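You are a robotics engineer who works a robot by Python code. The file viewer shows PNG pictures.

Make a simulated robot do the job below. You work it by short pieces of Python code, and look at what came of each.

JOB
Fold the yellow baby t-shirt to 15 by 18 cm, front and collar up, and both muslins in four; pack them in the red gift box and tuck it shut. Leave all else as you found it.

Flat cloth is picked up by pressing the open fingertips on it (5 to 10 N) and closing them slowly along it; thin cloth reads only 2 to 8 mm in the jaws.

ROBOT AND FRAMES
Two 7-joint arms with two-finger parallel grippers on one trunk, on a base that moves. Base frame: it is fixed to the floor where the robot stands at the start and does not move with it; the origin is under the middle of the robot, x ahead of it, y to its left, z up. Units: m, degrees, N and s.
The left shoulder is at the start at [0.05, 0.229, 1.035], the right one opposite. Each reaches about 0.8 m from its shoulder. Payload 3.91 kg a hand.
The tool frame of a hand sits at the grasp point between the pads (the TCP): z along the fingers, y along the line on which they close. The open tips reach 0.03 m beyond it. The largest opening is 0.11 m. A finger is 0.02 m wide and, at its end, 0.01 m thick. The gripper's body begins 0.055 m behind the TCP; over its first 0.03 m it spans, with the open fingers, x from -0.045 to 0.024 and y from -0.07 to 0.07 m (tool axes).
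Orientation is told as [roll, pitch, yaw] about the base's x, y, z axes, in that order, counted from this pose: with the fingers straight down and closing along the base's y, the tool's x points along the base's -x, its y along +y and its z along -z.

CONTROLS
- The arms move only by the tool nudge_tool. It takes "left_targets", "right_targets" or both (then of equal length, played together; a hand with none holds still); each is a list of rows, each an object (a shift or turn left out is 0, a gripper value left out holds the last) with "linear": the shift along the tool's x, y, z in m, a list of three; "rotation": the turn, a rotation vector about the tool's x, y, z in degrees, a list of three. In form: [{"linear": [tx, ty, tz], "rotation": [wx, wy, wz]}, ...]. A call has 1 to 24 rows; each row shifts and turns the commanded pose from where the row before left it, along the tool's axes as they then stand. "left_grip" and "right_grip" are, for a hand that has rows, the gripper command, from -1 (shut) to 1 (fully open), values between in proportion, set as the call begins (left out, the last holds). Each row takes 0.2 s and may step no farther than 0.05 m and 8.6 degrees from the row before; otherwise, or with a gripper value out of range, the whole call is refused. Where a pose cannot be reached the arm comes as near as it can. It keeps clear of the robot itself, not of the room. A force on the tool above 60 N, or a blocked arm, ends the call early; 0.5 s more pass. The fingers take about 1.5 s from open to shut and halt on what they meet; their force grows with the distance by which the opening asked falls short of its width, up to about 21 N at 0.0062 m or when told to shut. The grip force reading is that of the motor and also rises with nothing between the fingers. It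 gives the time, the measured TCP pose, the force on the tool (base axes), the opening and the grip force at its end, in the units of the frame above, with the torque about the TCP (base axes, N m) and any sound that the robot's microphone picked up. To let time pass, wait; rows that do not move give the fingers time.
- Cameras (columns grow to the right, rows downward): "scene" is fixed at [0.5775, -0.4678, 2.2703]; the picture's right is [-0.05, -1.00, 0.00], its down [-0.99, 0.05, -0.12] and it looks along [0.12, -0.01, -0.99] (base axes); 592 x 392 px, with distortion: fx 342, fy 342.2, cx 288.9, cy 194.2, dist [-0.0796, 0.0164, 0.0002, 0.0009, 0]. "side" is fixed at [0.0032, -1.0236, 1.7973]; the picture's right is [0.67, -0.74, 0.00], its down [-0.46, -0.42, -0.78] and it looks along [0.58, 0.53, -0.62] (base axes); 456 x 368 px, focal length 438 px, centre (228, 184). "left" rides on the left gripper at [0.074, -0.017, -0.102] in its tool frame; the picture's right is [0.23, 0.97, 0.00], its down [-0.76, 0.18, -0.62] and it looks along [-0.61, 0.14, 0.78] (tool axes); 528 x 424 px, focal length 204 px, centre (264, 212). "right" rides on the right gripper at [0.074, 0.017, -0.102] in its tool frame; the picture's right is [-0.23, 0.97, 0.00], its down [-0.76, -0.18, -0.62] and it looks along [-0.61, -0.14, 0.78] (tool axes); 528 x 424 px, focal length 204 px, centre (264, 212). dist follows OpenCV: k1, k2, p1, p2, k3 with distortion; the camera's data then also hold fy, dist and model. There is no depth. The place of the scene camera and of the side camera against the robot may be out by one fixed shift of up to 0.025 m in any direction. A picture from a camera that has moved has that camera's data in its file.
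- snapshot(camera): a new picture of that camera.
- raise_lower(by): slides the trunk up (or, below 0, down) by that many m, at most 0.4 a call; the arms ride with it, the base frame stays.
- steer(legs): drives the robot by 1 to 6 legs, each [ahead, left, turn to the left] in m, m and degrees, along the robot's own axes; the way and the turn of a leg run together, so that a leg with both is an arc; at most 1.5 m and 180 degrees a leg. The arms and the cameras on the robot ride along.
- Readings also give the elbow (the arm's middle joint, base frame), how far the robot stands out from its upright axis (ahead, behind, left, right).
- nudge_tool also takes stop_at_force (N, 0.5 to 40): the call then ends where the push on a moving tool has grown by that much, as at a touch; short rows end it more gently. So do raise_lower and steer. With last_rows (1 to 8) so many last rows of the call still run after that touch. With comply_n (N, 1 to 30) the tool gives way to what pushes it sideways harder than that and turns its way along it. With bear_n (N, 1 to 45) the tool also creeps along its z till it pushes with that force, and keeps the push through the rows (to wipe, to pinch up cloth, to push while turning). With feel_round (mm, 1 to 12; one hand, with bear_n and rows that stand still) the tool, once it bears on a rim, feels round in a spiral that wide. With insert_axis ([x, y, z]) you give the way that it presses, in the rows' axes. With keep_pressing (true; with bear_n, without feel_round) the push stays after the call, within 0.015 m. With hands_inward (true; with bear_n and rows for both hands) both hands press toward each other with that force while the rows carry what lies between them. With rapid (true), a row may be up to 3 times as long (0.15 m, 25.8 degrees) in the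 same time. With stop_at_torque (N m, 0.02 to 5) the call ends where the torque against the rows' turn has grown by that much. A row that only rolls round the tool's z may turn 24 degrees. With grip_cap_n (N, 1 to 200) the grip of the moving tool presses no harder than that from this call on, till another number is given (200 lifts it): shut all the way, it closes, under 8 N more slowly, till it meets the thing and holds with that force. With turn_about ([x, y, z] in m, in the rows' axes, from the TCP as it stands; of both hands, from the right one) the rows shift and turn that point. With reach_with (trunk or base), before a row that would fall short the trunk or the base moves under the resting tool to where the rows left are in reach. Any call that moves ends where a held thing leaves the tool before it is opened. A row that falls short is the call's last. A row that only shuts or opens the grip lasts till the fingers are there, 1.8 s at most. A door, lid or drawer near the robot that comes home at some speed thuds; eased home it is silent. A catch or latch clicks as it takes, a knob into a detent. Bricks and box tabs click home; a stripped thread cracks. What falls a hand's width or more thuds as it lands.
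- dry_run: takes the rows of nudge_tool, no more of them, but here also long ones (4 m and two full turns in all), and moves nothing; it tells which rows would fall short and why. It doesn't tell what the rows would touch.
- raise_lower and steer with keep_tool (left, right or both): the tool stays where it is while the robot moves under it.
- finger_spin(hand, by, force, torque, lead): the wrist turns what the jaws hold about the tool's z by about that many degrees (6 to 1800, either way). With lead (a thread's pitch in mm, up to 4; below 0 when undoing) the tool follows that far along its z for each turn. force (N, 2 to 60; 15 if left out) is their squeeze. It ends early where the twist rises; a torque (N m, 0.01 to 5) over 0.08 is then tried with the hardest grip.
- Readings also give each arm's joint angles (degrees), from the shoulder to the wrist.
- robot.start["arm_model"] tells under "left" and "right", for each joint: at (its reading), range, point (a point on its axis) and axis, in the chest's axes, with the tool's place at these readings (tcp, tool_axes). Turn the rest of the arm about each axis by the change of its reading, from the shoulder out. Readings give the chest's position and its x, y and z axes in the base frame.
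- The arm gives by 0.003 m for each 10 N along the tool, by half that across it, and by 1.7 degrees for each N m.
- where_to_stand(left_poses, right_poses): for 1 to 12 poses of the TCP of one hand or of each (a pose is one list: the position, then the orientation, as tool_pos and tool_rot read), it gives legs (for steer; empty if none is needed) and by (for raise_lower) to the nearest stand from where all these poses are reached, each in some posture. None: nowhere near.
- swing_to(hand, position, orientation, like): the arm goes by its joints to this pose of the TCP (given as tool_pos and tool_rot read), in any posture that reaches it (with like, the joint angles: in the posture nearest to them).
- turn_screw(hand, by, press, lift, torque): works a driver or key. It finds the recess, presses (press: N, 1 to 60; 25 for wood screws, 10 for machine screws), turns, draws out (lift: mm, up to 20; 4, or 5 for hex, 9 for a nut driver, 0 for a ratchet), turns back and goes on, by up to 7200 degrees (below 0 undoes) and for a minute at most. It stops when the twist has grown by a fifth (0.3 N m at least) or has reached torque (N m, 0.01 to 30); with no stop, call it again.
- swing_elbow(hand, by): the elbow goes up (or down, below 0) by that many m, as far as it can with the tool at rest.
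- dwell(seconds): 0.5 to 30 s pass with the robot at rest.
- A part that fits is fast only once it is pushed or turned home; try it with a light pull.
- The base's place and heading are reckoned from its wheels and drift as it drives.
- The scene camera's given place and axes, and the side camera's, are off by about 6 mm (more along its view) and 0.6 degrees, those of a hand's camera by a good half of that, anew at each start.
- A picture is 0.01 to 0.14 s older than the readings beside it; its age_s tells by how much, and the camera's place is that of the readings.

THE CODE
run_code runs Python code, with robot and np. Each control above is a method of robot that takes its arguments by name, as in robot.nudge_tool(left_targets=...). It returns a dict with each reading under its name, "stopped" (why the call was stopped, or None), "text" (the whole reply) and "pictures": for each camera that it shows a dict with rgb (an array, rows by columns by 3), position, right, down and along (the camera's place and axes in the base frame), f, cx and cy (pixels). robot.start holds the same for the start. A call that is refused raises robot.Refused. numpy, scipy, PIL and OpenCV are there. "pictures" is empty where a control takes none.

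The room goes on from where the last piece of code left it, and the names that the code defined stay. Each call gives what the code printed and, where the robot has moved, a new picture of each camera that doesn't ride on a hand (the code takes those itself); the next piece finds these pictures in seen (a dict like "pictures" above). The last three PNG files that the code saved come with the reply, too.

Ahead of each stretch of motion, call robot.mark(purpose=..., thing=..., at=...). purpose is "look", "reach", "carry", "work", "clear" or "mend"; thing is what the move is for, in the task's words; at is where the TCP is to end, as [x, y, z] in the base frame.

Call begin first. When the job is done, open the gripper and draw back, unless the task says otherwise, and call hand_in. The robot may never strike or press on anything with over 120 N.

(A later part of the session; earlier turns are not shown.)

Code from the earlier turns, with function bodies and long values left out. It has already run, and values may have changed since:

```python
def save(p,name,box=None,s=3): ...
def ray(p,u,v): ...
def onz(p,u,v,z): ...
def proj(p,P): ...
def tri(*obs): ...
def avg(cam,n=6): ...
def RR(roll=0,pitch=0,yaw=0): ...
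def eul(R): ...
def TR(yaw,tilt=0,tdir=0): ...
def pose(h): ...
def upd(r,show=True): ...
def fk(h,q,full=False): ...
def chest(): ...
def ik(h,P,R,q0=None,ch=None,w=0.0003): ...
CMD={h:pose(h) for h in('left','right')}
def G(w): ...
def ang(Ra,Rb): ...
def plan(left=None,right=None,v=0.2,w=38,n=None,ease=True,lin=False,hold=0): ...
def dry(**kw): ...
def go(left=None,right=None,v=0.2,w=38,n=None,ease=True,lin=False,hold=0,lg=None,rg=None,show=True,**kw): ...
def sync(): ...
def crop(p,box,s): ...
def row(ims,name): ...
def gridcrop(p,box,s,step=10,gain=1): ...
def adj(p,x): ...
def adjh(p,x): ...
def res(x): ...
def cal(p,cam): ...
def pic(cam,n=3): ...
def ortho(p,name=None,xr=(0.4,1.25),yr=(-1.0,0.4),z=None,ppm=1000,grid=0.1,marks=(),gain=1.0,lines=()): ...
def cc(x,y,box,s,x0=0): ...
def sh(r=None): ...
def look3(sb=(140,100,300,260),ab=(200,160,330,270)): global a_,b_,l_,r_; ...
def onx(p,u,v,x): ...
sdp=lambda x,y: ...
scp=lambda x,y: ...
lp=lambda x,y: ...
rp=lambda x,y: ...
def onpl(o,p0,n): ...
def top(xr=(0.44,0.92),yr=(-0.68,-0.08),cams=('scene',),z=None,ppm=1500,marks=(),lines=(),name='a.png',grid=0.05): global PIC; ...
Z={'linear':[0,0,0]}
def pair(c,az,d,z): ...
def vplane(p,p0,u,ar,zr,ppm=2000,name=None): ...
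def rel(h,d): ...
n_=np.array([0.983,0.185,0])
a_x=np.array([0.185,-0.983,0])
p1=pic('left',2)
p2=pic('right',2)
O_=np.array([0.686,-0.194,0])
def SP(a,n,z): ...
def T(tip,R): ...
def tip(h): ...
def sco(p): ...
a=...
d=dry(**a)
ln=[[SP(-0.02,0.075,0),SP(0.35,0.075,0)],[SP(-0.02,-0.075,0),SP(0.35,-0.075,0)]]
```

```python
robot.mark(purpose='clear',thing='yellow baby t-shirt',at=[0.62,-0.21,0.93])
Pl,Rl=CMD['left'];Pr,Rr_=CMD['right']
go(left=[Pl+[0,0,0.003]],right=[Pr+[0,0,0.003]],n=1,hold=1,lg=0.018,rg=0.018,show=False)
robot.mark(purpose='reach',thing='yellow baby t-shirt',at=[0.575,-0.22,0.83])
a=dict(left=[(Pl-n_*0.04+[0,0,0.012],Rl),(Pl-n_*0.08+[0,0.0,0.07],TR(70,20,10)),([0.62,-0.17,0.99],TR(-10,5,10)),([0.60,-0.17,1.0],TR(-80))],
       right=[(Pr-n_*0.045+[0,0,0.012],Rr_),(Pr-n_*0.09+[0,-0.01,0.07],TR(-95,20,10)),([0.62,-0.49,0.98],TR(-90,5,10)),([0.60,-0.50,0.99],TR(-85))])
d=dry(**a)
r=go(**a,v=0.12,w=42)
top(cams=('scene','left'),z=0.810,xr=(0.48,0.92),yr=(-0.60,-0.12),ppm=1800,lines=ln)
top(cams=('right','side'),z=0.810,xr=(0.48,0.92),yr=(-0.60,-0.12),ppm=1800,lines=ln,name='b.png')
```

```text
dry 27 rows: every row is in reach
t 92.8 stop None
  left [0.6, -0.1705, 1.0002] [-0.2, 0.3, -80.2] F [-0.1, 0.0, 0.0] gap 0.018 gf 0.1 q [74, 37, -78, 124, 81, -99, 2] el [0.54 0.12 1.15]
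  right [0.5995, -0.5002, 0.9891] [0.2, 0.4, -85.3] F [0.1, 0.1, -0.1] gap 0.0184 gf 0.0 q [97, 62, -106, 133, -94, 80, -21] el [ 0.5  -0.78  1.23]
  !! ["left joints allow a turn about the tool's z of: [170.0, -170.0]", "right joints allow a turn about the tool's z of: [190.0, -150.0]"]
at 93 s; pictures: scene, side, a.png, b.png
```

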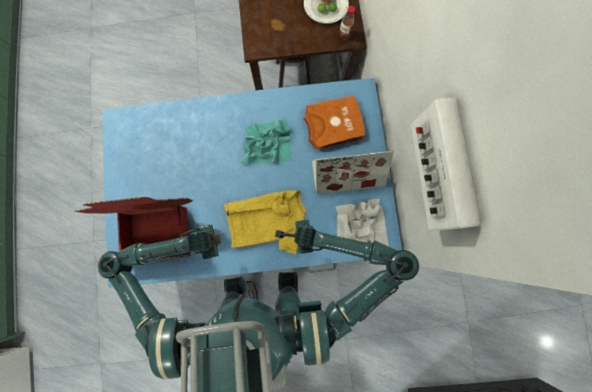

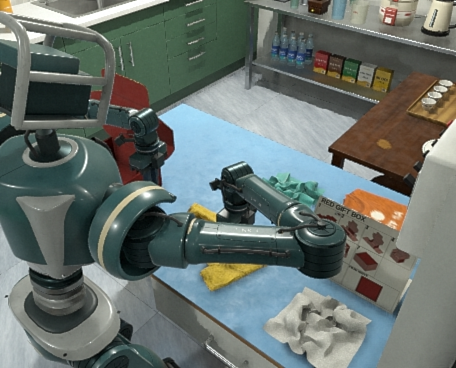

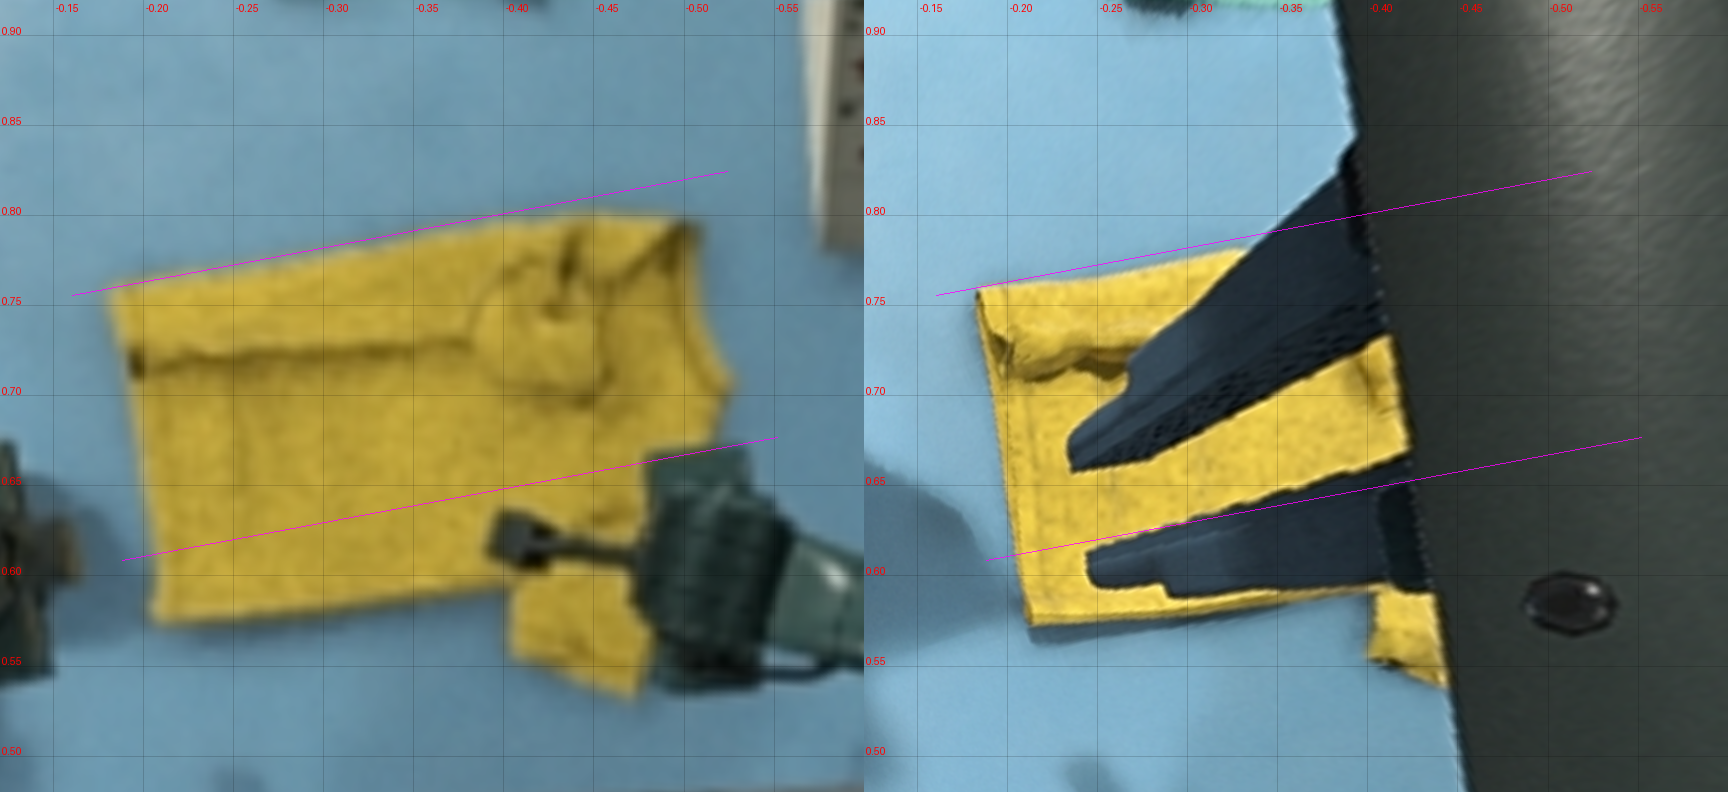

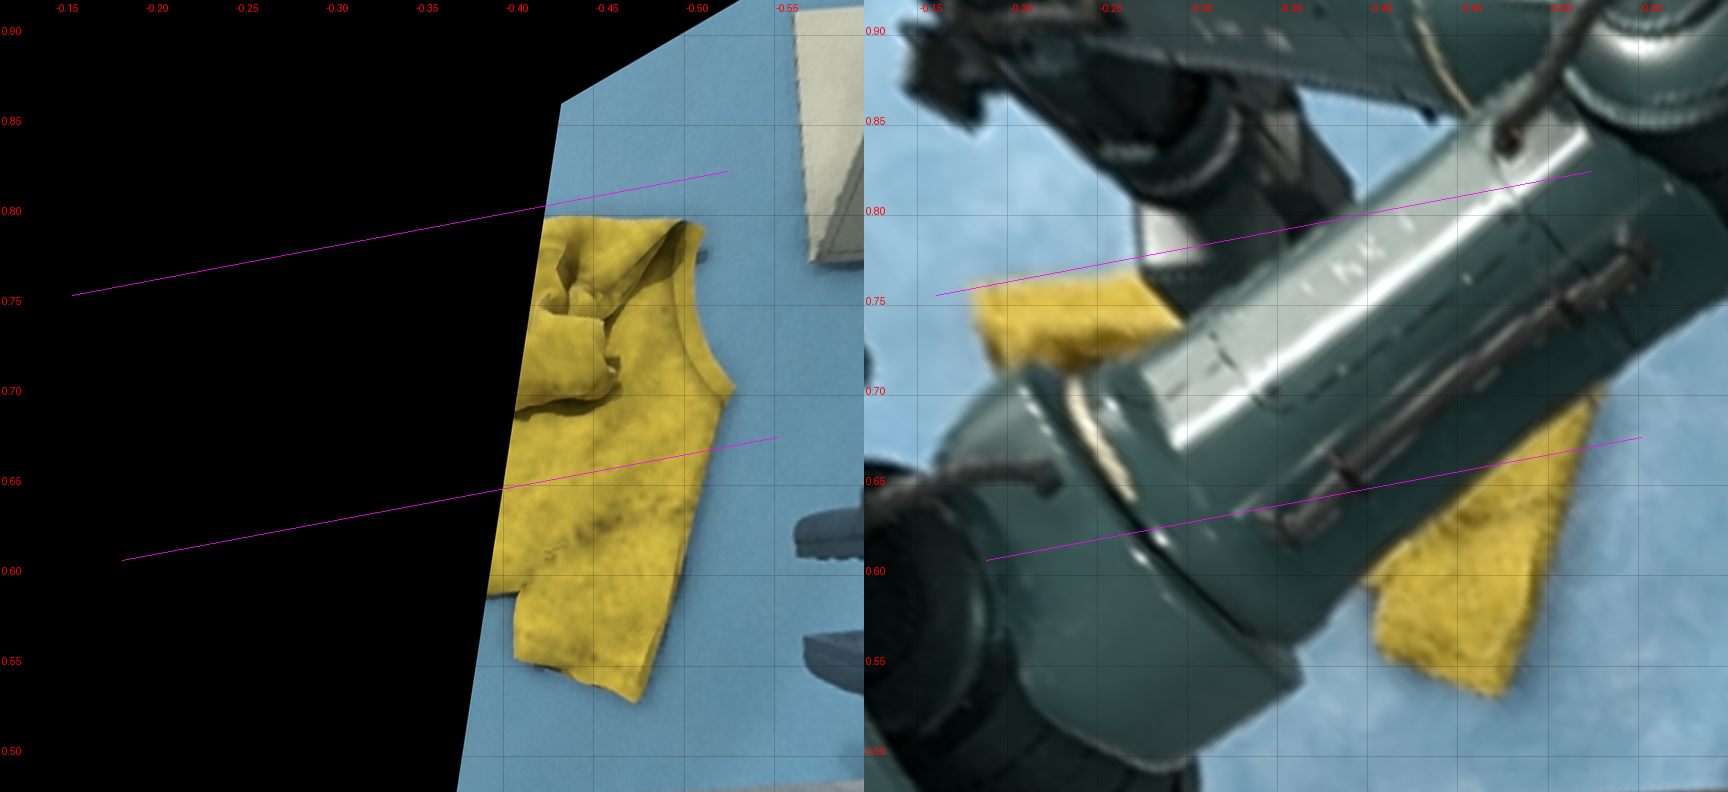

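```python
def U(az): return np.array([np.cos(np.radians(az)),np.sin(np.radians(az)),0])
cl=np.array([0.579,-0.222,0]);cr=np.array([0.541,-0.461,0])
a=dict(left=[(cl+[0.003,0.01,0.88],TR(-82)),(cl+[0,0,0.834],TR(-83))],right=[(cr+[0.005,0,0.88],TR(-105)),(cr+[0,0,0.835],TR(-109))])
d=dry(**a)
r=go(**a,v=0.13,lg=0.034,rg=0.034)
p1=pic('left',2);p2=pic('right',2)
row([gridcrop(p1,(150,40,380,260),4,20),gridcrop(p2,(150,40,380,260),4,20)],'a.png')
```

```text
dry 6 rows: every row is in reach
t 94.8 stop None
  left [0.5793, -0.223, 0.8344] [0.3, -0.3, -82.7] F [-0.1, 0.0, 0.2] gap 0.0342 gf 0.1 q [58, 27, -94, 112, 57, -84, 2] el [0.53 0.07 1.06]
  right [0.5402, -0.4613, 0.8348] [0.1, -0.3, -108.9] F [0.1, 0.2, 0.1] gap 0.0342 gf 0.0 q [74, 49, -118, 130, -126, 68, 22] el [ 0.54 -0.74  1.15]
  !! ["left joints allow a turn about the tool's z of: [190.0, -210.0]", "right joints allow a turn about the tool's z of: [160.0, -210.0]"]
at 95 s; pictures: scene, side, a.png
```

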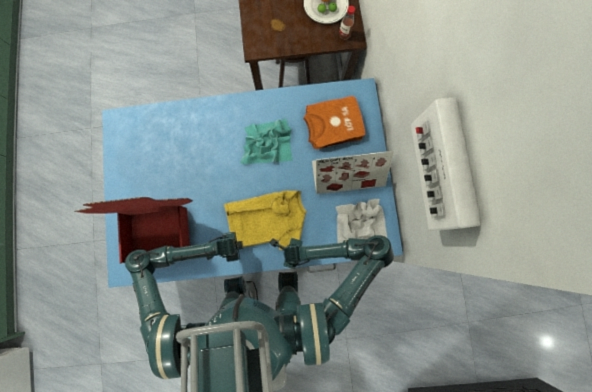

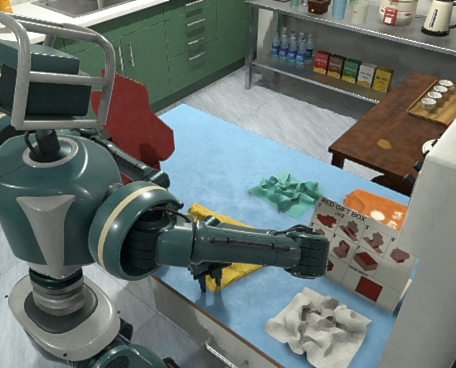

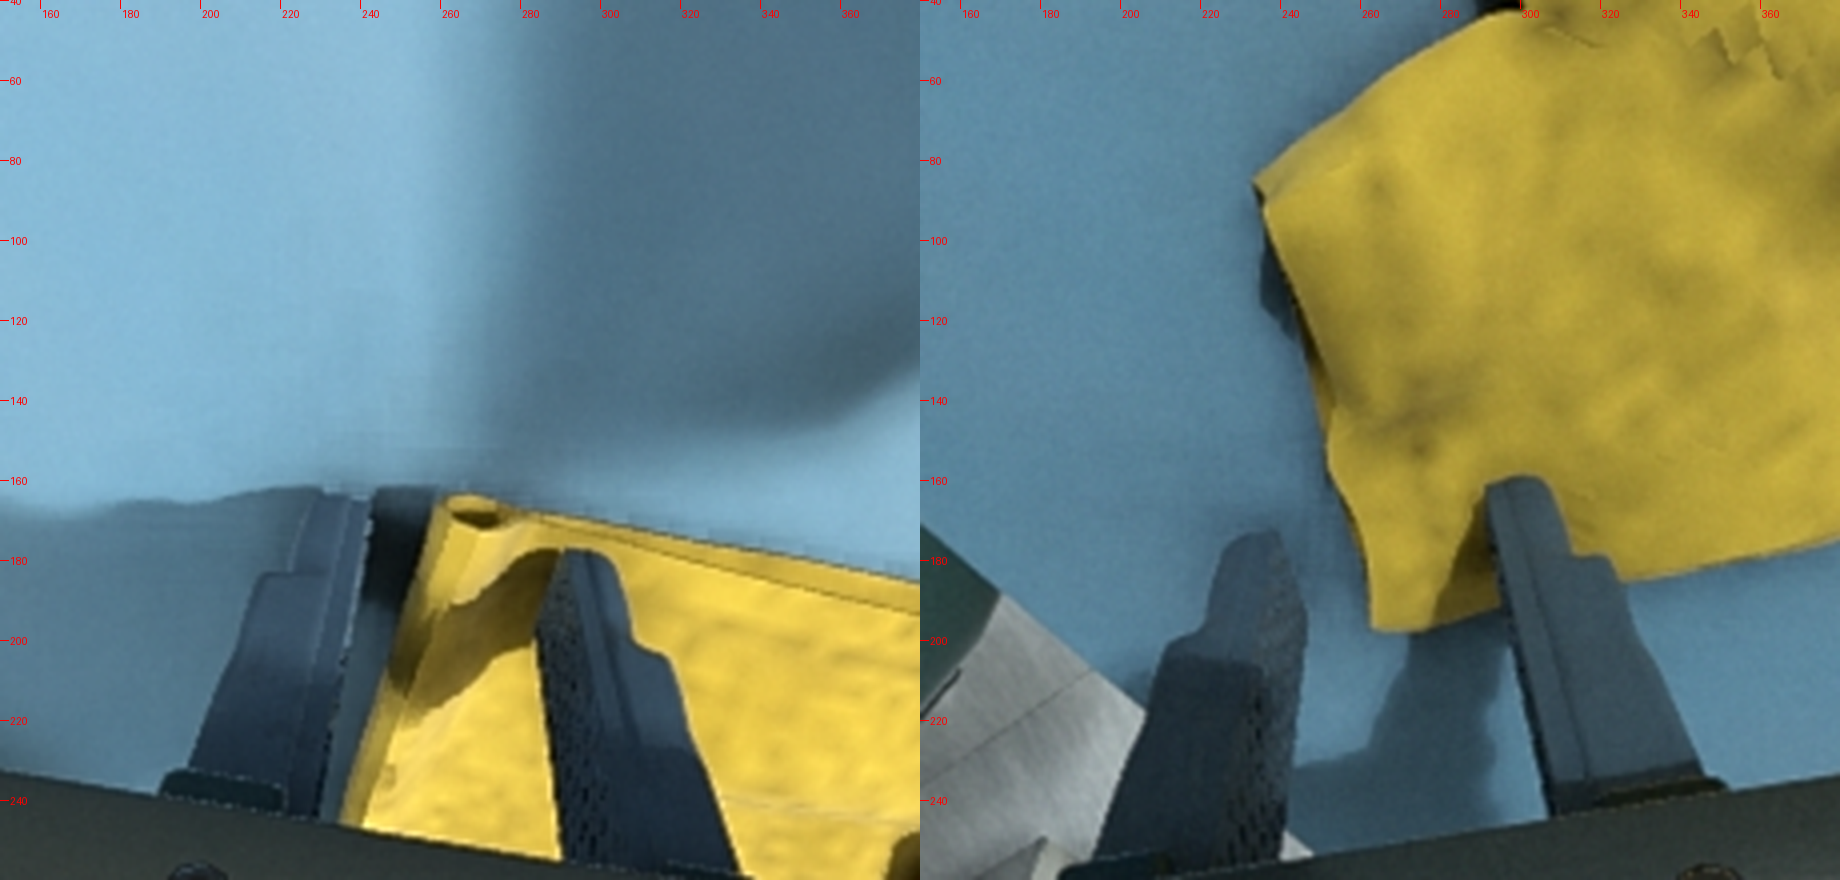

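```python
def pinch(L=None,R=None,pre=None,f=5,show=True,rows=3):
    """L,R: xy shift of the hand while it closes; pre: dict of small shifts while pressing"""
    hs={h:d for h,d in(('left',L),('right',R)) if d is not None};pre=pre or {}
    upd(robot.nudge_tool(**{h+'_targets':[rel(h,pre.get(h,[0,0,0]))]+[Z]*(rows-1) for h in hs},bear_n=f),False);sync()
    a={h+'_targets':[rel(h,np.array(d)/2)]*2+[Z]*3 for h,d in hs.items()};a.update({h+'_grip':-1 for h in hs})
    r=upd(robot.nudge_tool(**a,bear_n=f),show);sync();return r
def hands(box=(150,40,380,260),name='a.png'):
    global p1,p2
    p1=pic('left',2);p2=pic('right',2);s=920/(box[2]-box[0])
    row([gridcrop(p1,box,s,20),gridcrop(p2,box,s,20)],name)
pinch(L=U(7)*0.012,R=U(-19)*0.012,pre={'right':U(-19)*0.004+[0,0,-0.002],'left':np.array([0,0,-0.002])})
hands();print(sco(tip('left')),sco(tip('right')))
```

```text
t 96.7 stop None
  left [0.591, -0.2218, 0.8308] [0.0, -0.3, -82.7] F [-1.1, -0.2, 5.5] gap 0.0029 gf 20.8 q [58, 27, -93, 110, 57, -83, 0] el [0.53 0.07 1.06]
  right [0.555, -0.4666, 0.832] [0.2, -0.3, -108.8] F [-0.8, 0.5, 3.7] gap 0.0036 gf 20.9 q [75, 50, -118, 127, -124, 67, 19] el [ 0.54 -0.74  1.15]
  !! ["left joints allow a turn about the tool's z of: [180.0, -220.0]", "right joints allow a turn about the tool's z of: [170.0, -200.0]"]
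(0.01, -0.099, 0.801) (0.244, -0.179, 0.802)
at 97 s; pictures: scene, side, a.png
```

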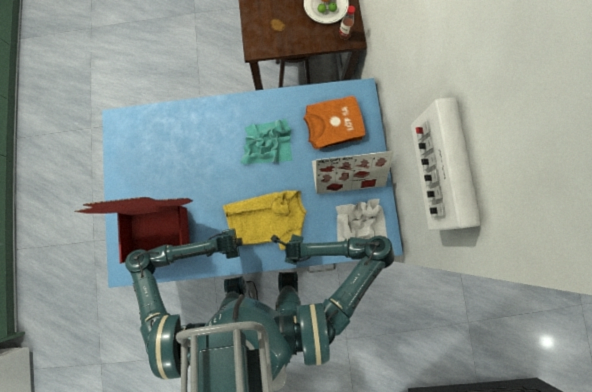

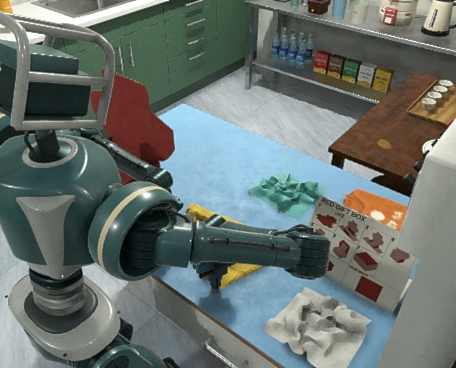

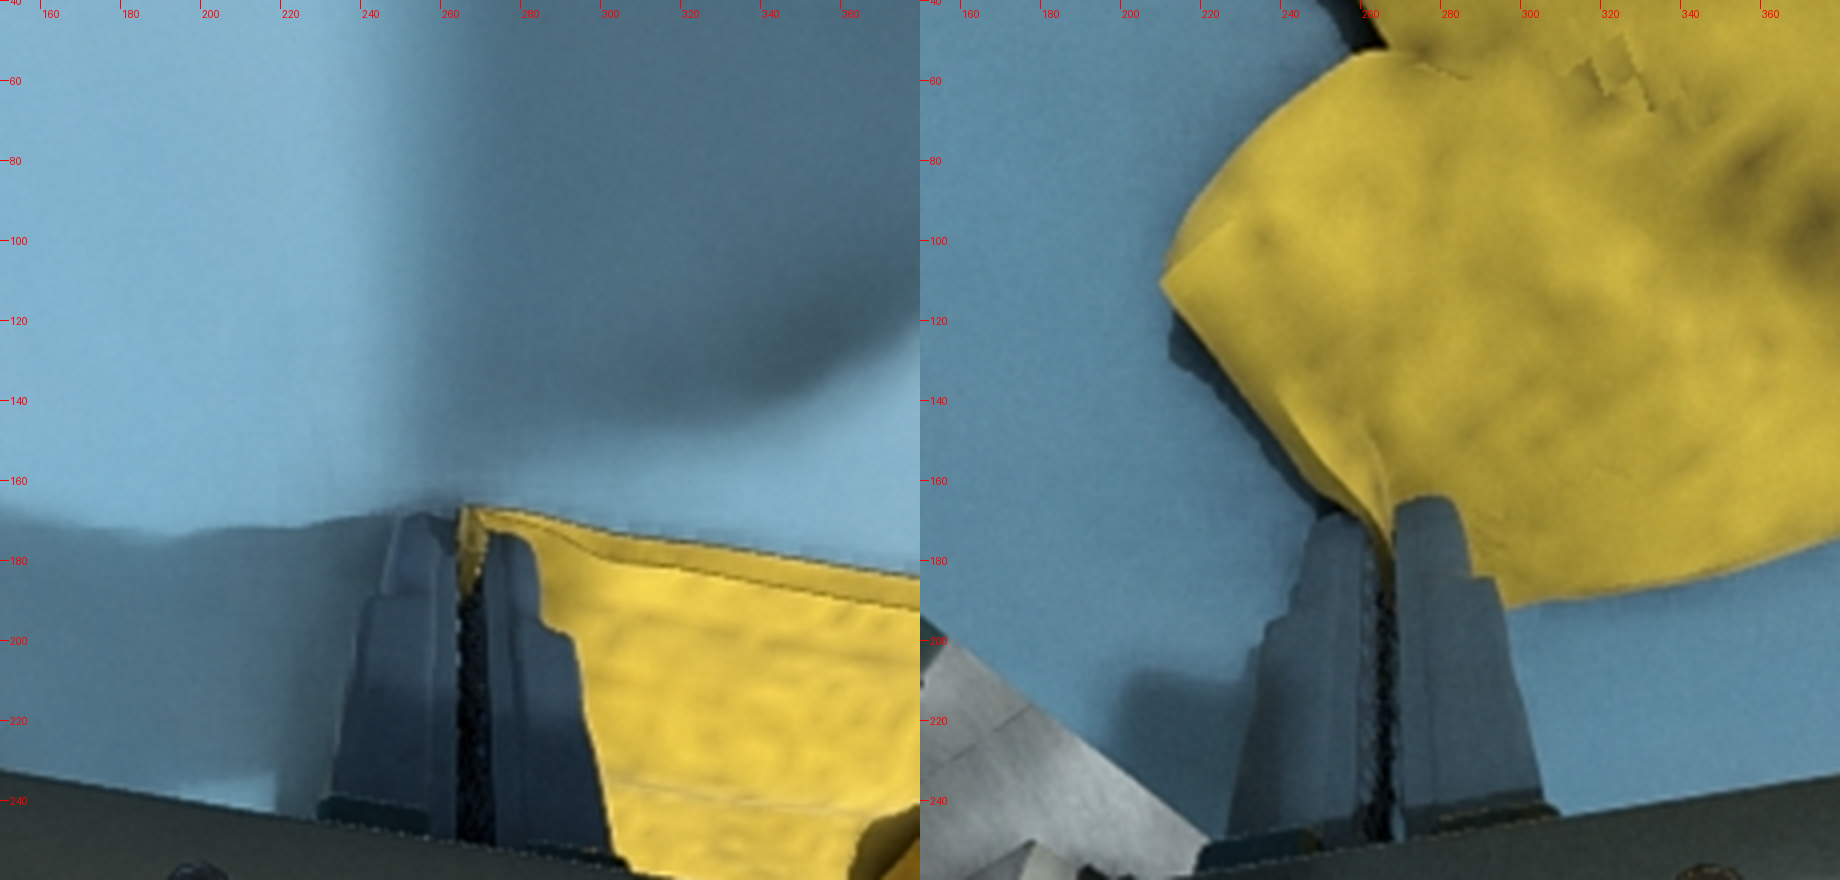

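```python
robot.mark(purpose='work',thing='yellow baby t-shirt',at=list(map(float,SP(0.25,0.01,0.85).round(3))))
a=dict(left=[T(SP(0.010,-0.096,0.818),TR(-82,6,190)),T(SP(0.010,-0.083,0.828),TR(-81,16,190)),T(SP(0.010,-0.069,0.826),TR(-80,26,190)),T(SP(0.010,-0.059,0.817),TR(-79,32,190))],
       right=[T(SP(0.244,-0.152,0.85),TR(-100,6,190)),T(SP(0.245,-0.09,0.882),TR(-82,15,190)),T(SP(0.247,-0.025,0.865),TR(-66,24,190)),T(SP(0.249,0.010,0.828),TR(-56,30,190))])
d=dry(**a)
if 'every row' in d['text']:
    r=go(**a,v=0.10,w=28)
    top(cams=('scene','side'),z=0.812,xr=(0.48,0.92),yr=(-0.60,-0.12),ppm=1800,lines=ln)
    hands((0,0,528,300),'b.png')
```

```text
dry 10 rows: every row is in reach
t 100.0 stop None
  left [0.646, -0.2111, 0.8405] [-32.0, 0.5, -79.4] F [0.9, 0.8, 0.1] gap 0.0029 gf 20.8 q [60, 19, -83, 74, 91, -95, -28] el [0.55 0.03 1.07]
  right [0.7579, -0.4344, 0.8513] [-27.9, 11.9, -59.0] F [-0.9, -0.2, 0.4] gap 0.0032 gf 21.3 q [75, 15, -105, 47, -75, 94, -90] el [ 0.62 -0.57  1.13]
  !! ["left joints allow a turn about the tool's z of: [140.0, -200.0]", "right joints allow a turn about the tool's z of: [270.0, -80.0]"]
at 100 s; pictures: scene, side, a.png, b.png
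```

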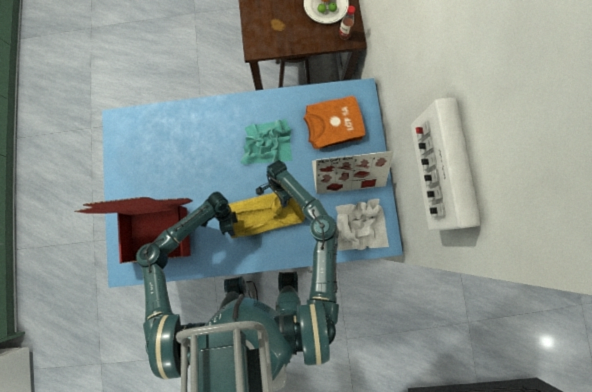

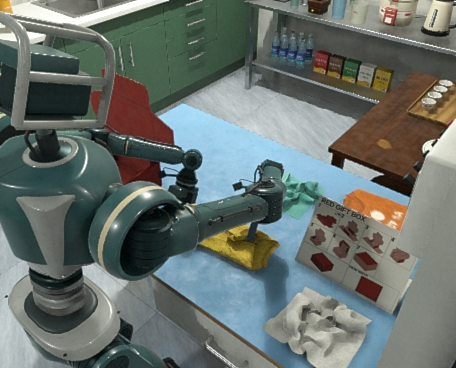

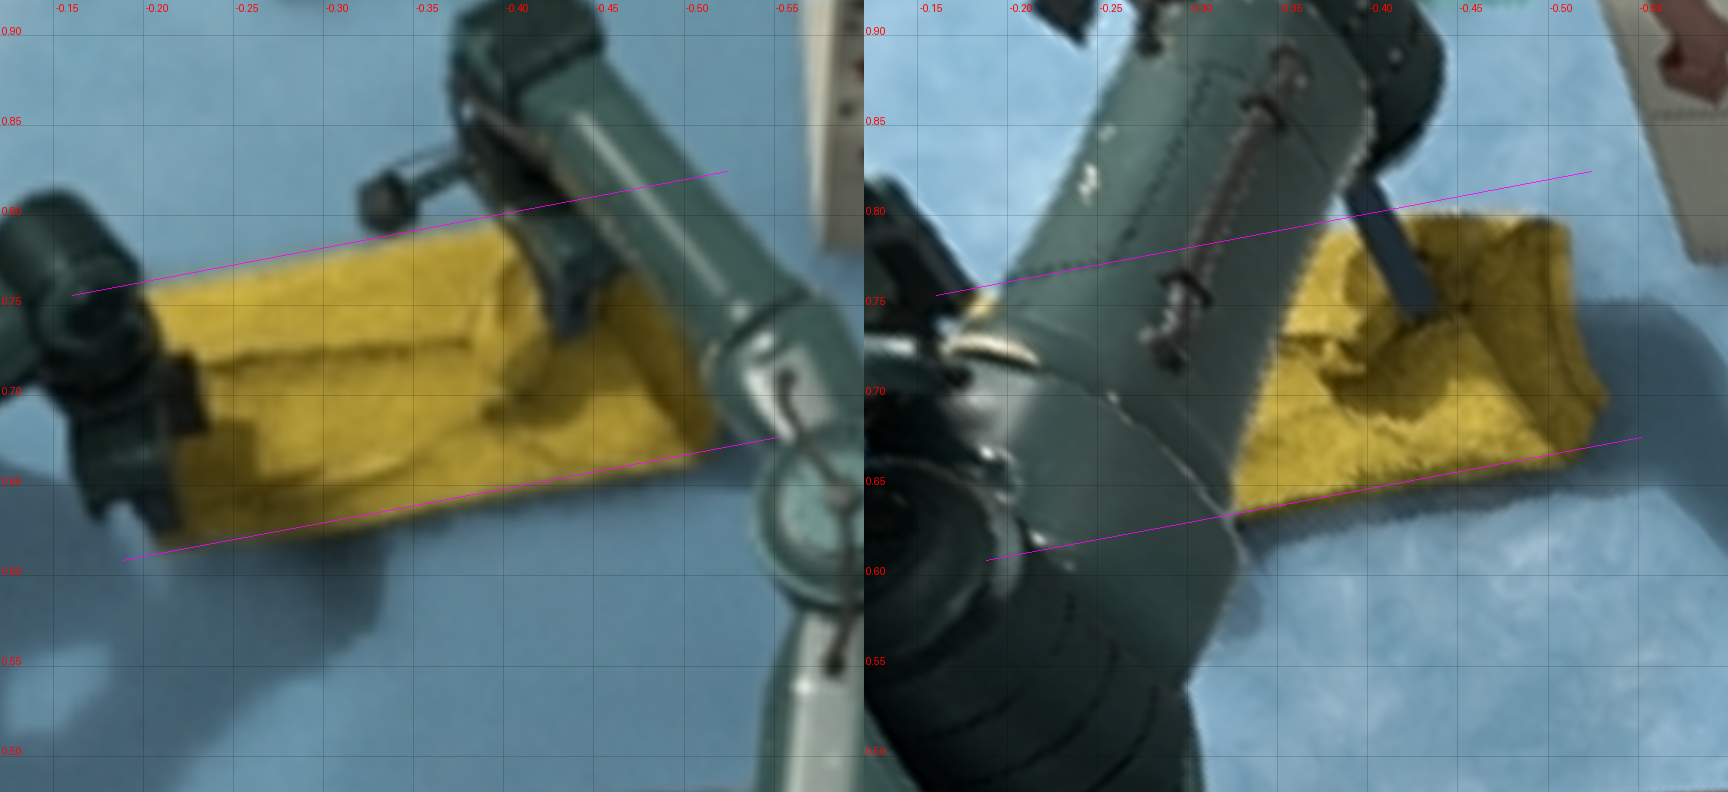

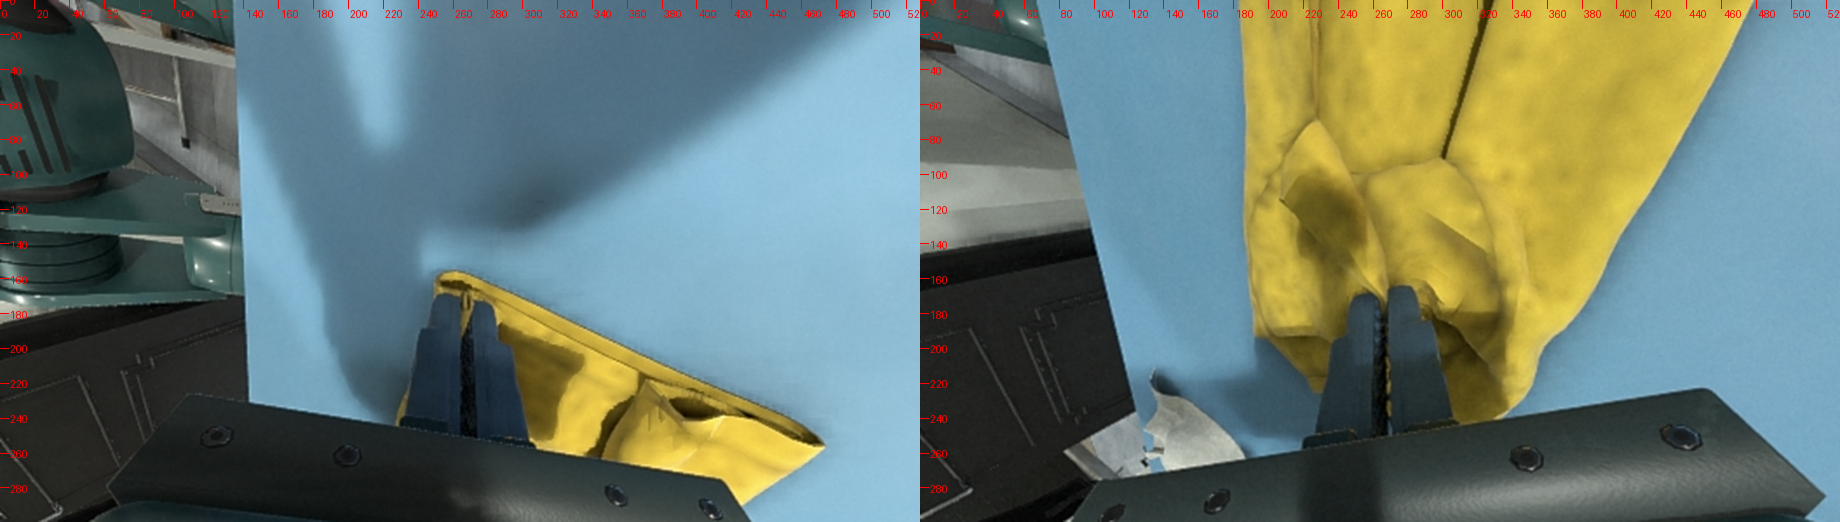

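```python
go(left=[T(SP(0.010,-0.056,0.815),TR(-79,34,190))],right=[T(SP(0.249,0.017,0.824),TR(-55,32,190))],v=0.05,show=False)
robot.mark(purpose='clear',thing='yellow baby t-shirt',at=[0.62,-0.2,0.95])
Pl,Rl=CMD['left'];Pr,Rr_=CMD['right']
go(left=[Pl+[0,0,0.003]],right=[Pr+[0,0,0.003]],n=1,hold=1,lg=0.016,rg=0.016,show=False)
robot.mark(purpose='reach',thing='yellow baby t-shirt',at=[0.745,-0.5,0.83])
a=dict(left=[(Pl+n_*0.024+[0,-0.004,0.008],TR(-79,30,190)),(Pl+n_*0.025+[0,-0.01,0.05],TR(-79,15,190)),([0.58,-0.17,0.98],TR(-80))],
       right=[(Pr+n_*0.028+[0,0,0.008],Rr_),(Pr+n_*0.04+[0,-0.02,0.06],TR(-45,18,190)),([0.77,-0.51,0.95],TR(5))])
d=dry(**a)
r=go(**a,v=0.12,w=40)
top(cams=('scene','left'),z=0.812,xr=(0.53,0.87),yr=(-0.58,-0.14),ppm=2000,lines=ln)
top(cams=('right','side'),z=0.812,xr=(0.53,0.87),yr=(-0.58,-0.14),ppm=2000,lines=ln,name='b.png')
```

```text
dry 11 rows: every row is in reach
t 104.4 stop None
  left [0.5796, -0.1696, 0.9798] [-0.2, -0.3, -80.2] F [0.2, 0.0, 0.2] gap 0.0158 gf 0.0 q [72, 39, -81, 128, 78, -96, 4] el [0.53 0.13 1.14]
  right [0.7691, -0.5104, 0.9508] [0.1, -0.2, 5.2] F [0.2, 0.3, -0.2] gap 0.0166 gf 0.0 q [91, 46, -104, 92, -90, 76, -136] el [ 0.56 -0.72  1.21]
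  !! ["left joints allow a turn about the tool's z of: [180.0, -170.0]", "right joints allow a turn about the tool's z of: [300.0, -30.0]"]
at 104 s; pictures: scene, side, a.png, b.png
```

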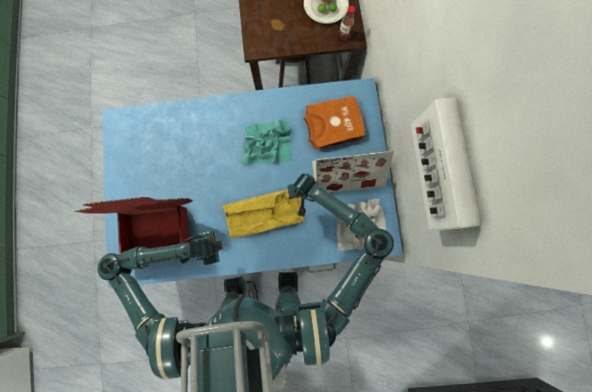

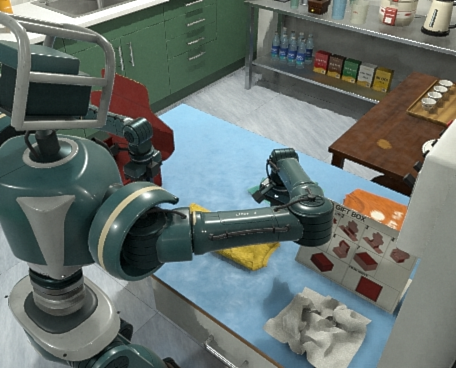

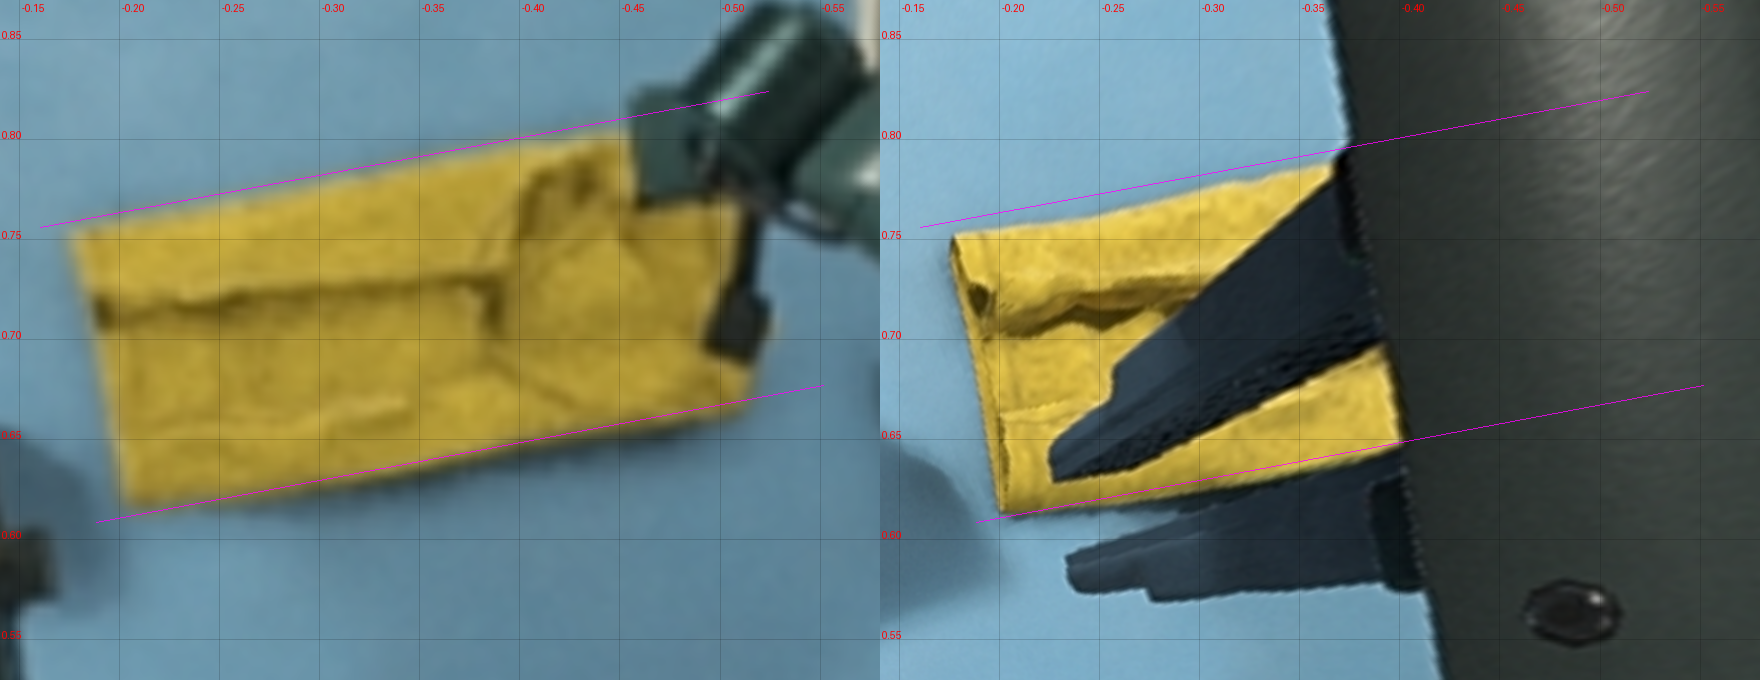

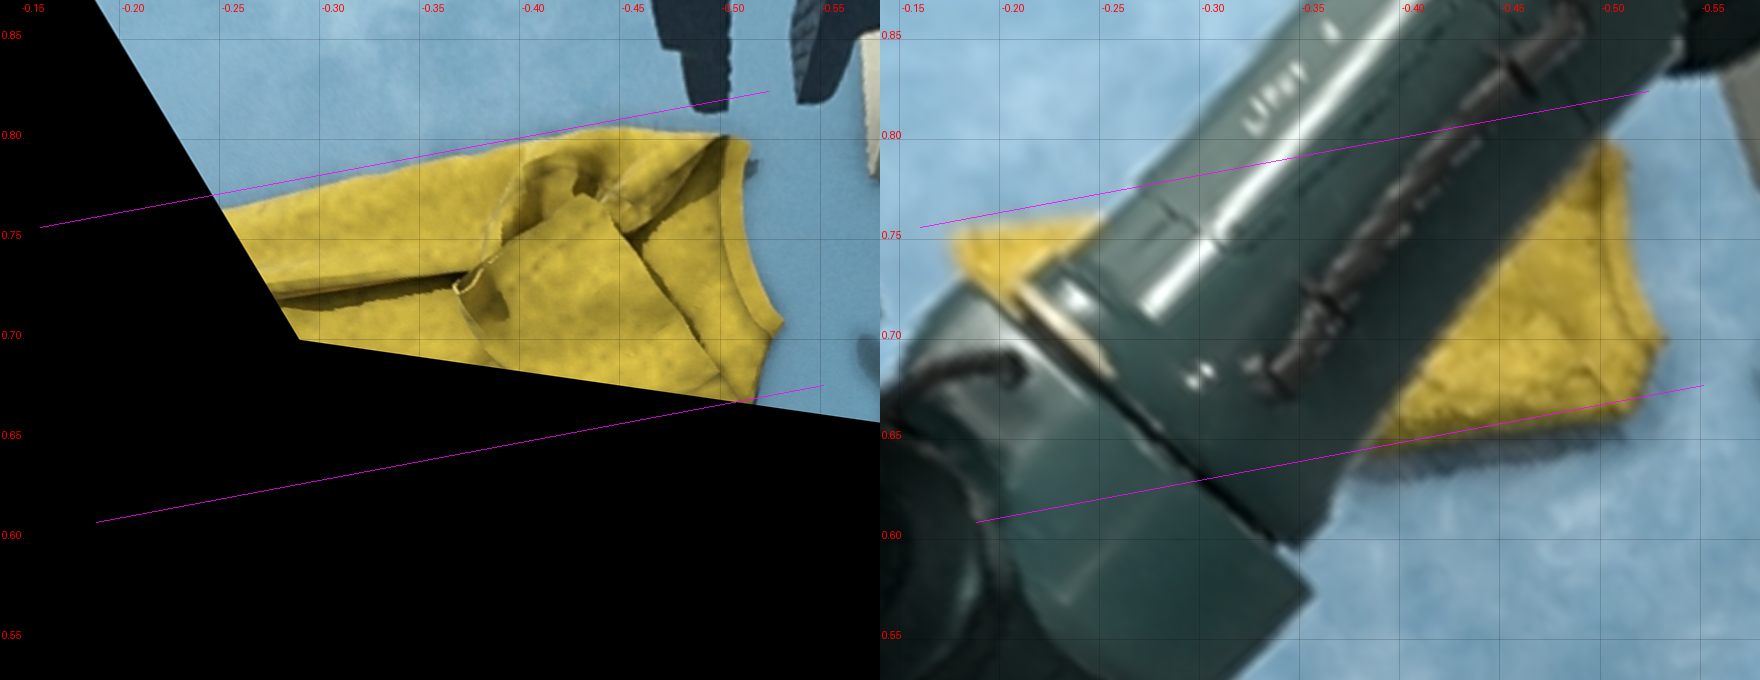

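```python
c=SP(0.318,0.0,0)
a=dict(left=[([0.55,0.02,1.06],TR(-70))],right=[(c+[0.005,0,0.88],TR(10)),(c+[0,0,0.835],TR(10.7))])
dry(**a);go(**a,v=0.14,rg=0.036,show=False)
pa=pic('right',2)
pinch(R=-a_x*0.012,pre={'right':np.array([0,0,-0.002])})
pb=pic('right',2);row([gridcrop(pa,(150,40,380,260),4,20),gridcrop(pb,(150,40,380,260),4,20)],'a.png')
print(sco(tip('right')))
wp=[T(SP(0.285,0,0.86),TR(10.7,0,-79)),T(SP(0.225,0,0.925),TR(10.7,6,-79)),T(SP(0.145,0,0.945),TR(10.7,12,-79)),T(SP(0.06,0,0.90),TR(10.7,20,-79)),T(SP(0.008,0,0.83),TR(10.7,26,-79))]
dry(right=wp);print(ik('right',*wp[-1]))
```

```text
dry 7 rows: every row is in reach
t 108.7 stop None
  left [0.5491, 0.0188, 1.0609] [0.1, 0.0, -69.9] F [0.0, -0.1, 0.0] gap 0.0158 gf 0.2 q [78, 81, -68, 136, 95, -98, -18] el [0.35 0.24 1.21]
  right [0.7436, -0.4949, 0.8306] [0.0, -0.1, 10.7] F [0.5, -0.5, 4.0] gap 0.0029 gf 21.0 q [78, 41, -109, 89, -99, 63, -137] el [ 0.57 -0.7   1.16]
  !! ["right joints allow a turn about the tool's z of: [310.0, -30.0]"]
(0.306, 0.001, 0.801)
dry 12 rows: every row is in reach
(array([  68.,  -20.,  -98.,   49., -117.,  100., -115.]), 0.0, 0.1, array([ 0.58, -0.38,  1.1 ]))
at 109 s; pictures: scene, side, a.png
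```

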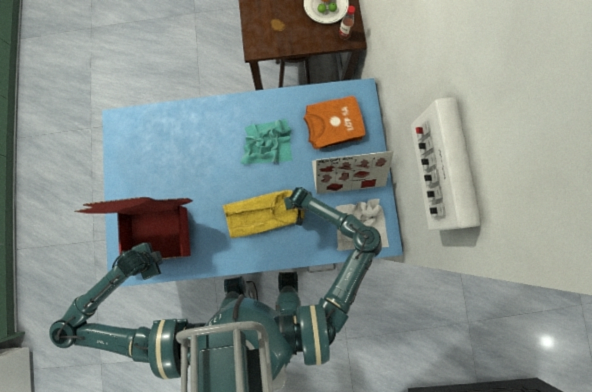

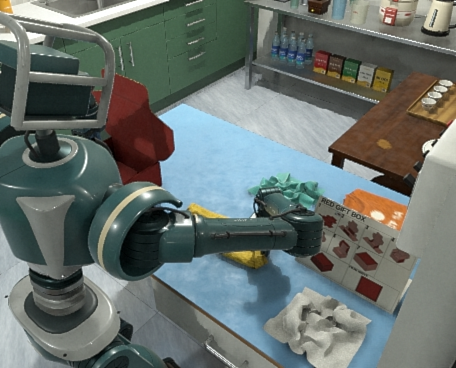

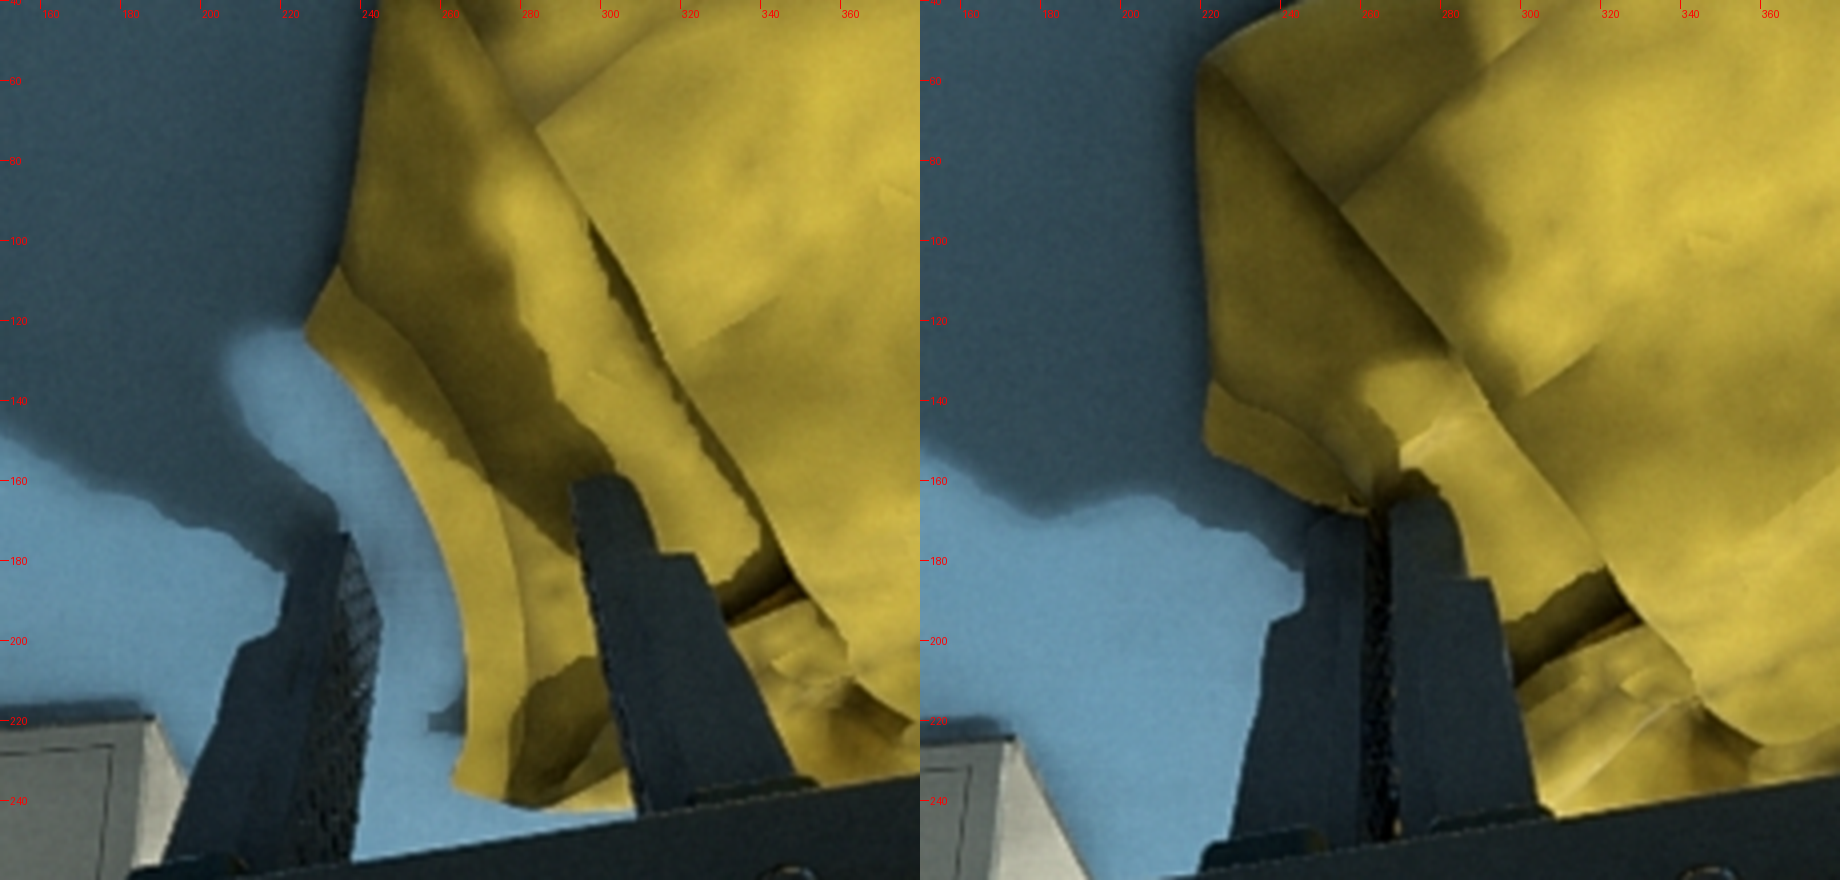

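```python
robot.mark(purpose='work',thing='yellow baby t-shirt',at=list(map(float,SP(0.0,0,0.85).round(3))))
r=go(right=wp[:3]+[T(SP(0.05,0,0.885),TR(10.7,20,-79))],v=0.12)
ln2=ln+[[SP(0.148,-0.1,0),SP(0.148,0.1,0)],[SP(-0.007,-0.1,0),SP(-0.007,0.1,0)]]
top(cams=('scene','side'),z=0.812,xr=(0.53,0.87),yr=(-0.52,-0.08),ppm=2000,lines=ln2)
hands((0,0,528,300),'b.png')
```

```text
t 112.4 stop None
  left [0.5494, 0.0191, 1.0608] [0.1, 0.0, -70.0] F [-0.1, 0.1, 0.1] gap 0.0158 gf 0.1 q [78, 81, -68, 136, 95, -98, -18] el [0.35 0.24 1.21]
  right [0.6926, -0.2331, 0.9101] [-20.2, 0.2, 10.7] F [-0.4, 0.3, 0.0] gap 0.0029 gf 21.3 q [86, -8, -109, 71, -94, 90, -108] el [ 0.62 -0.45  1.19]
  !! ["right joints allow a turn about the tool's z of: [280.0, -60.0]"]
at 113 s; pictures: scene, side, a.png, b.png
```

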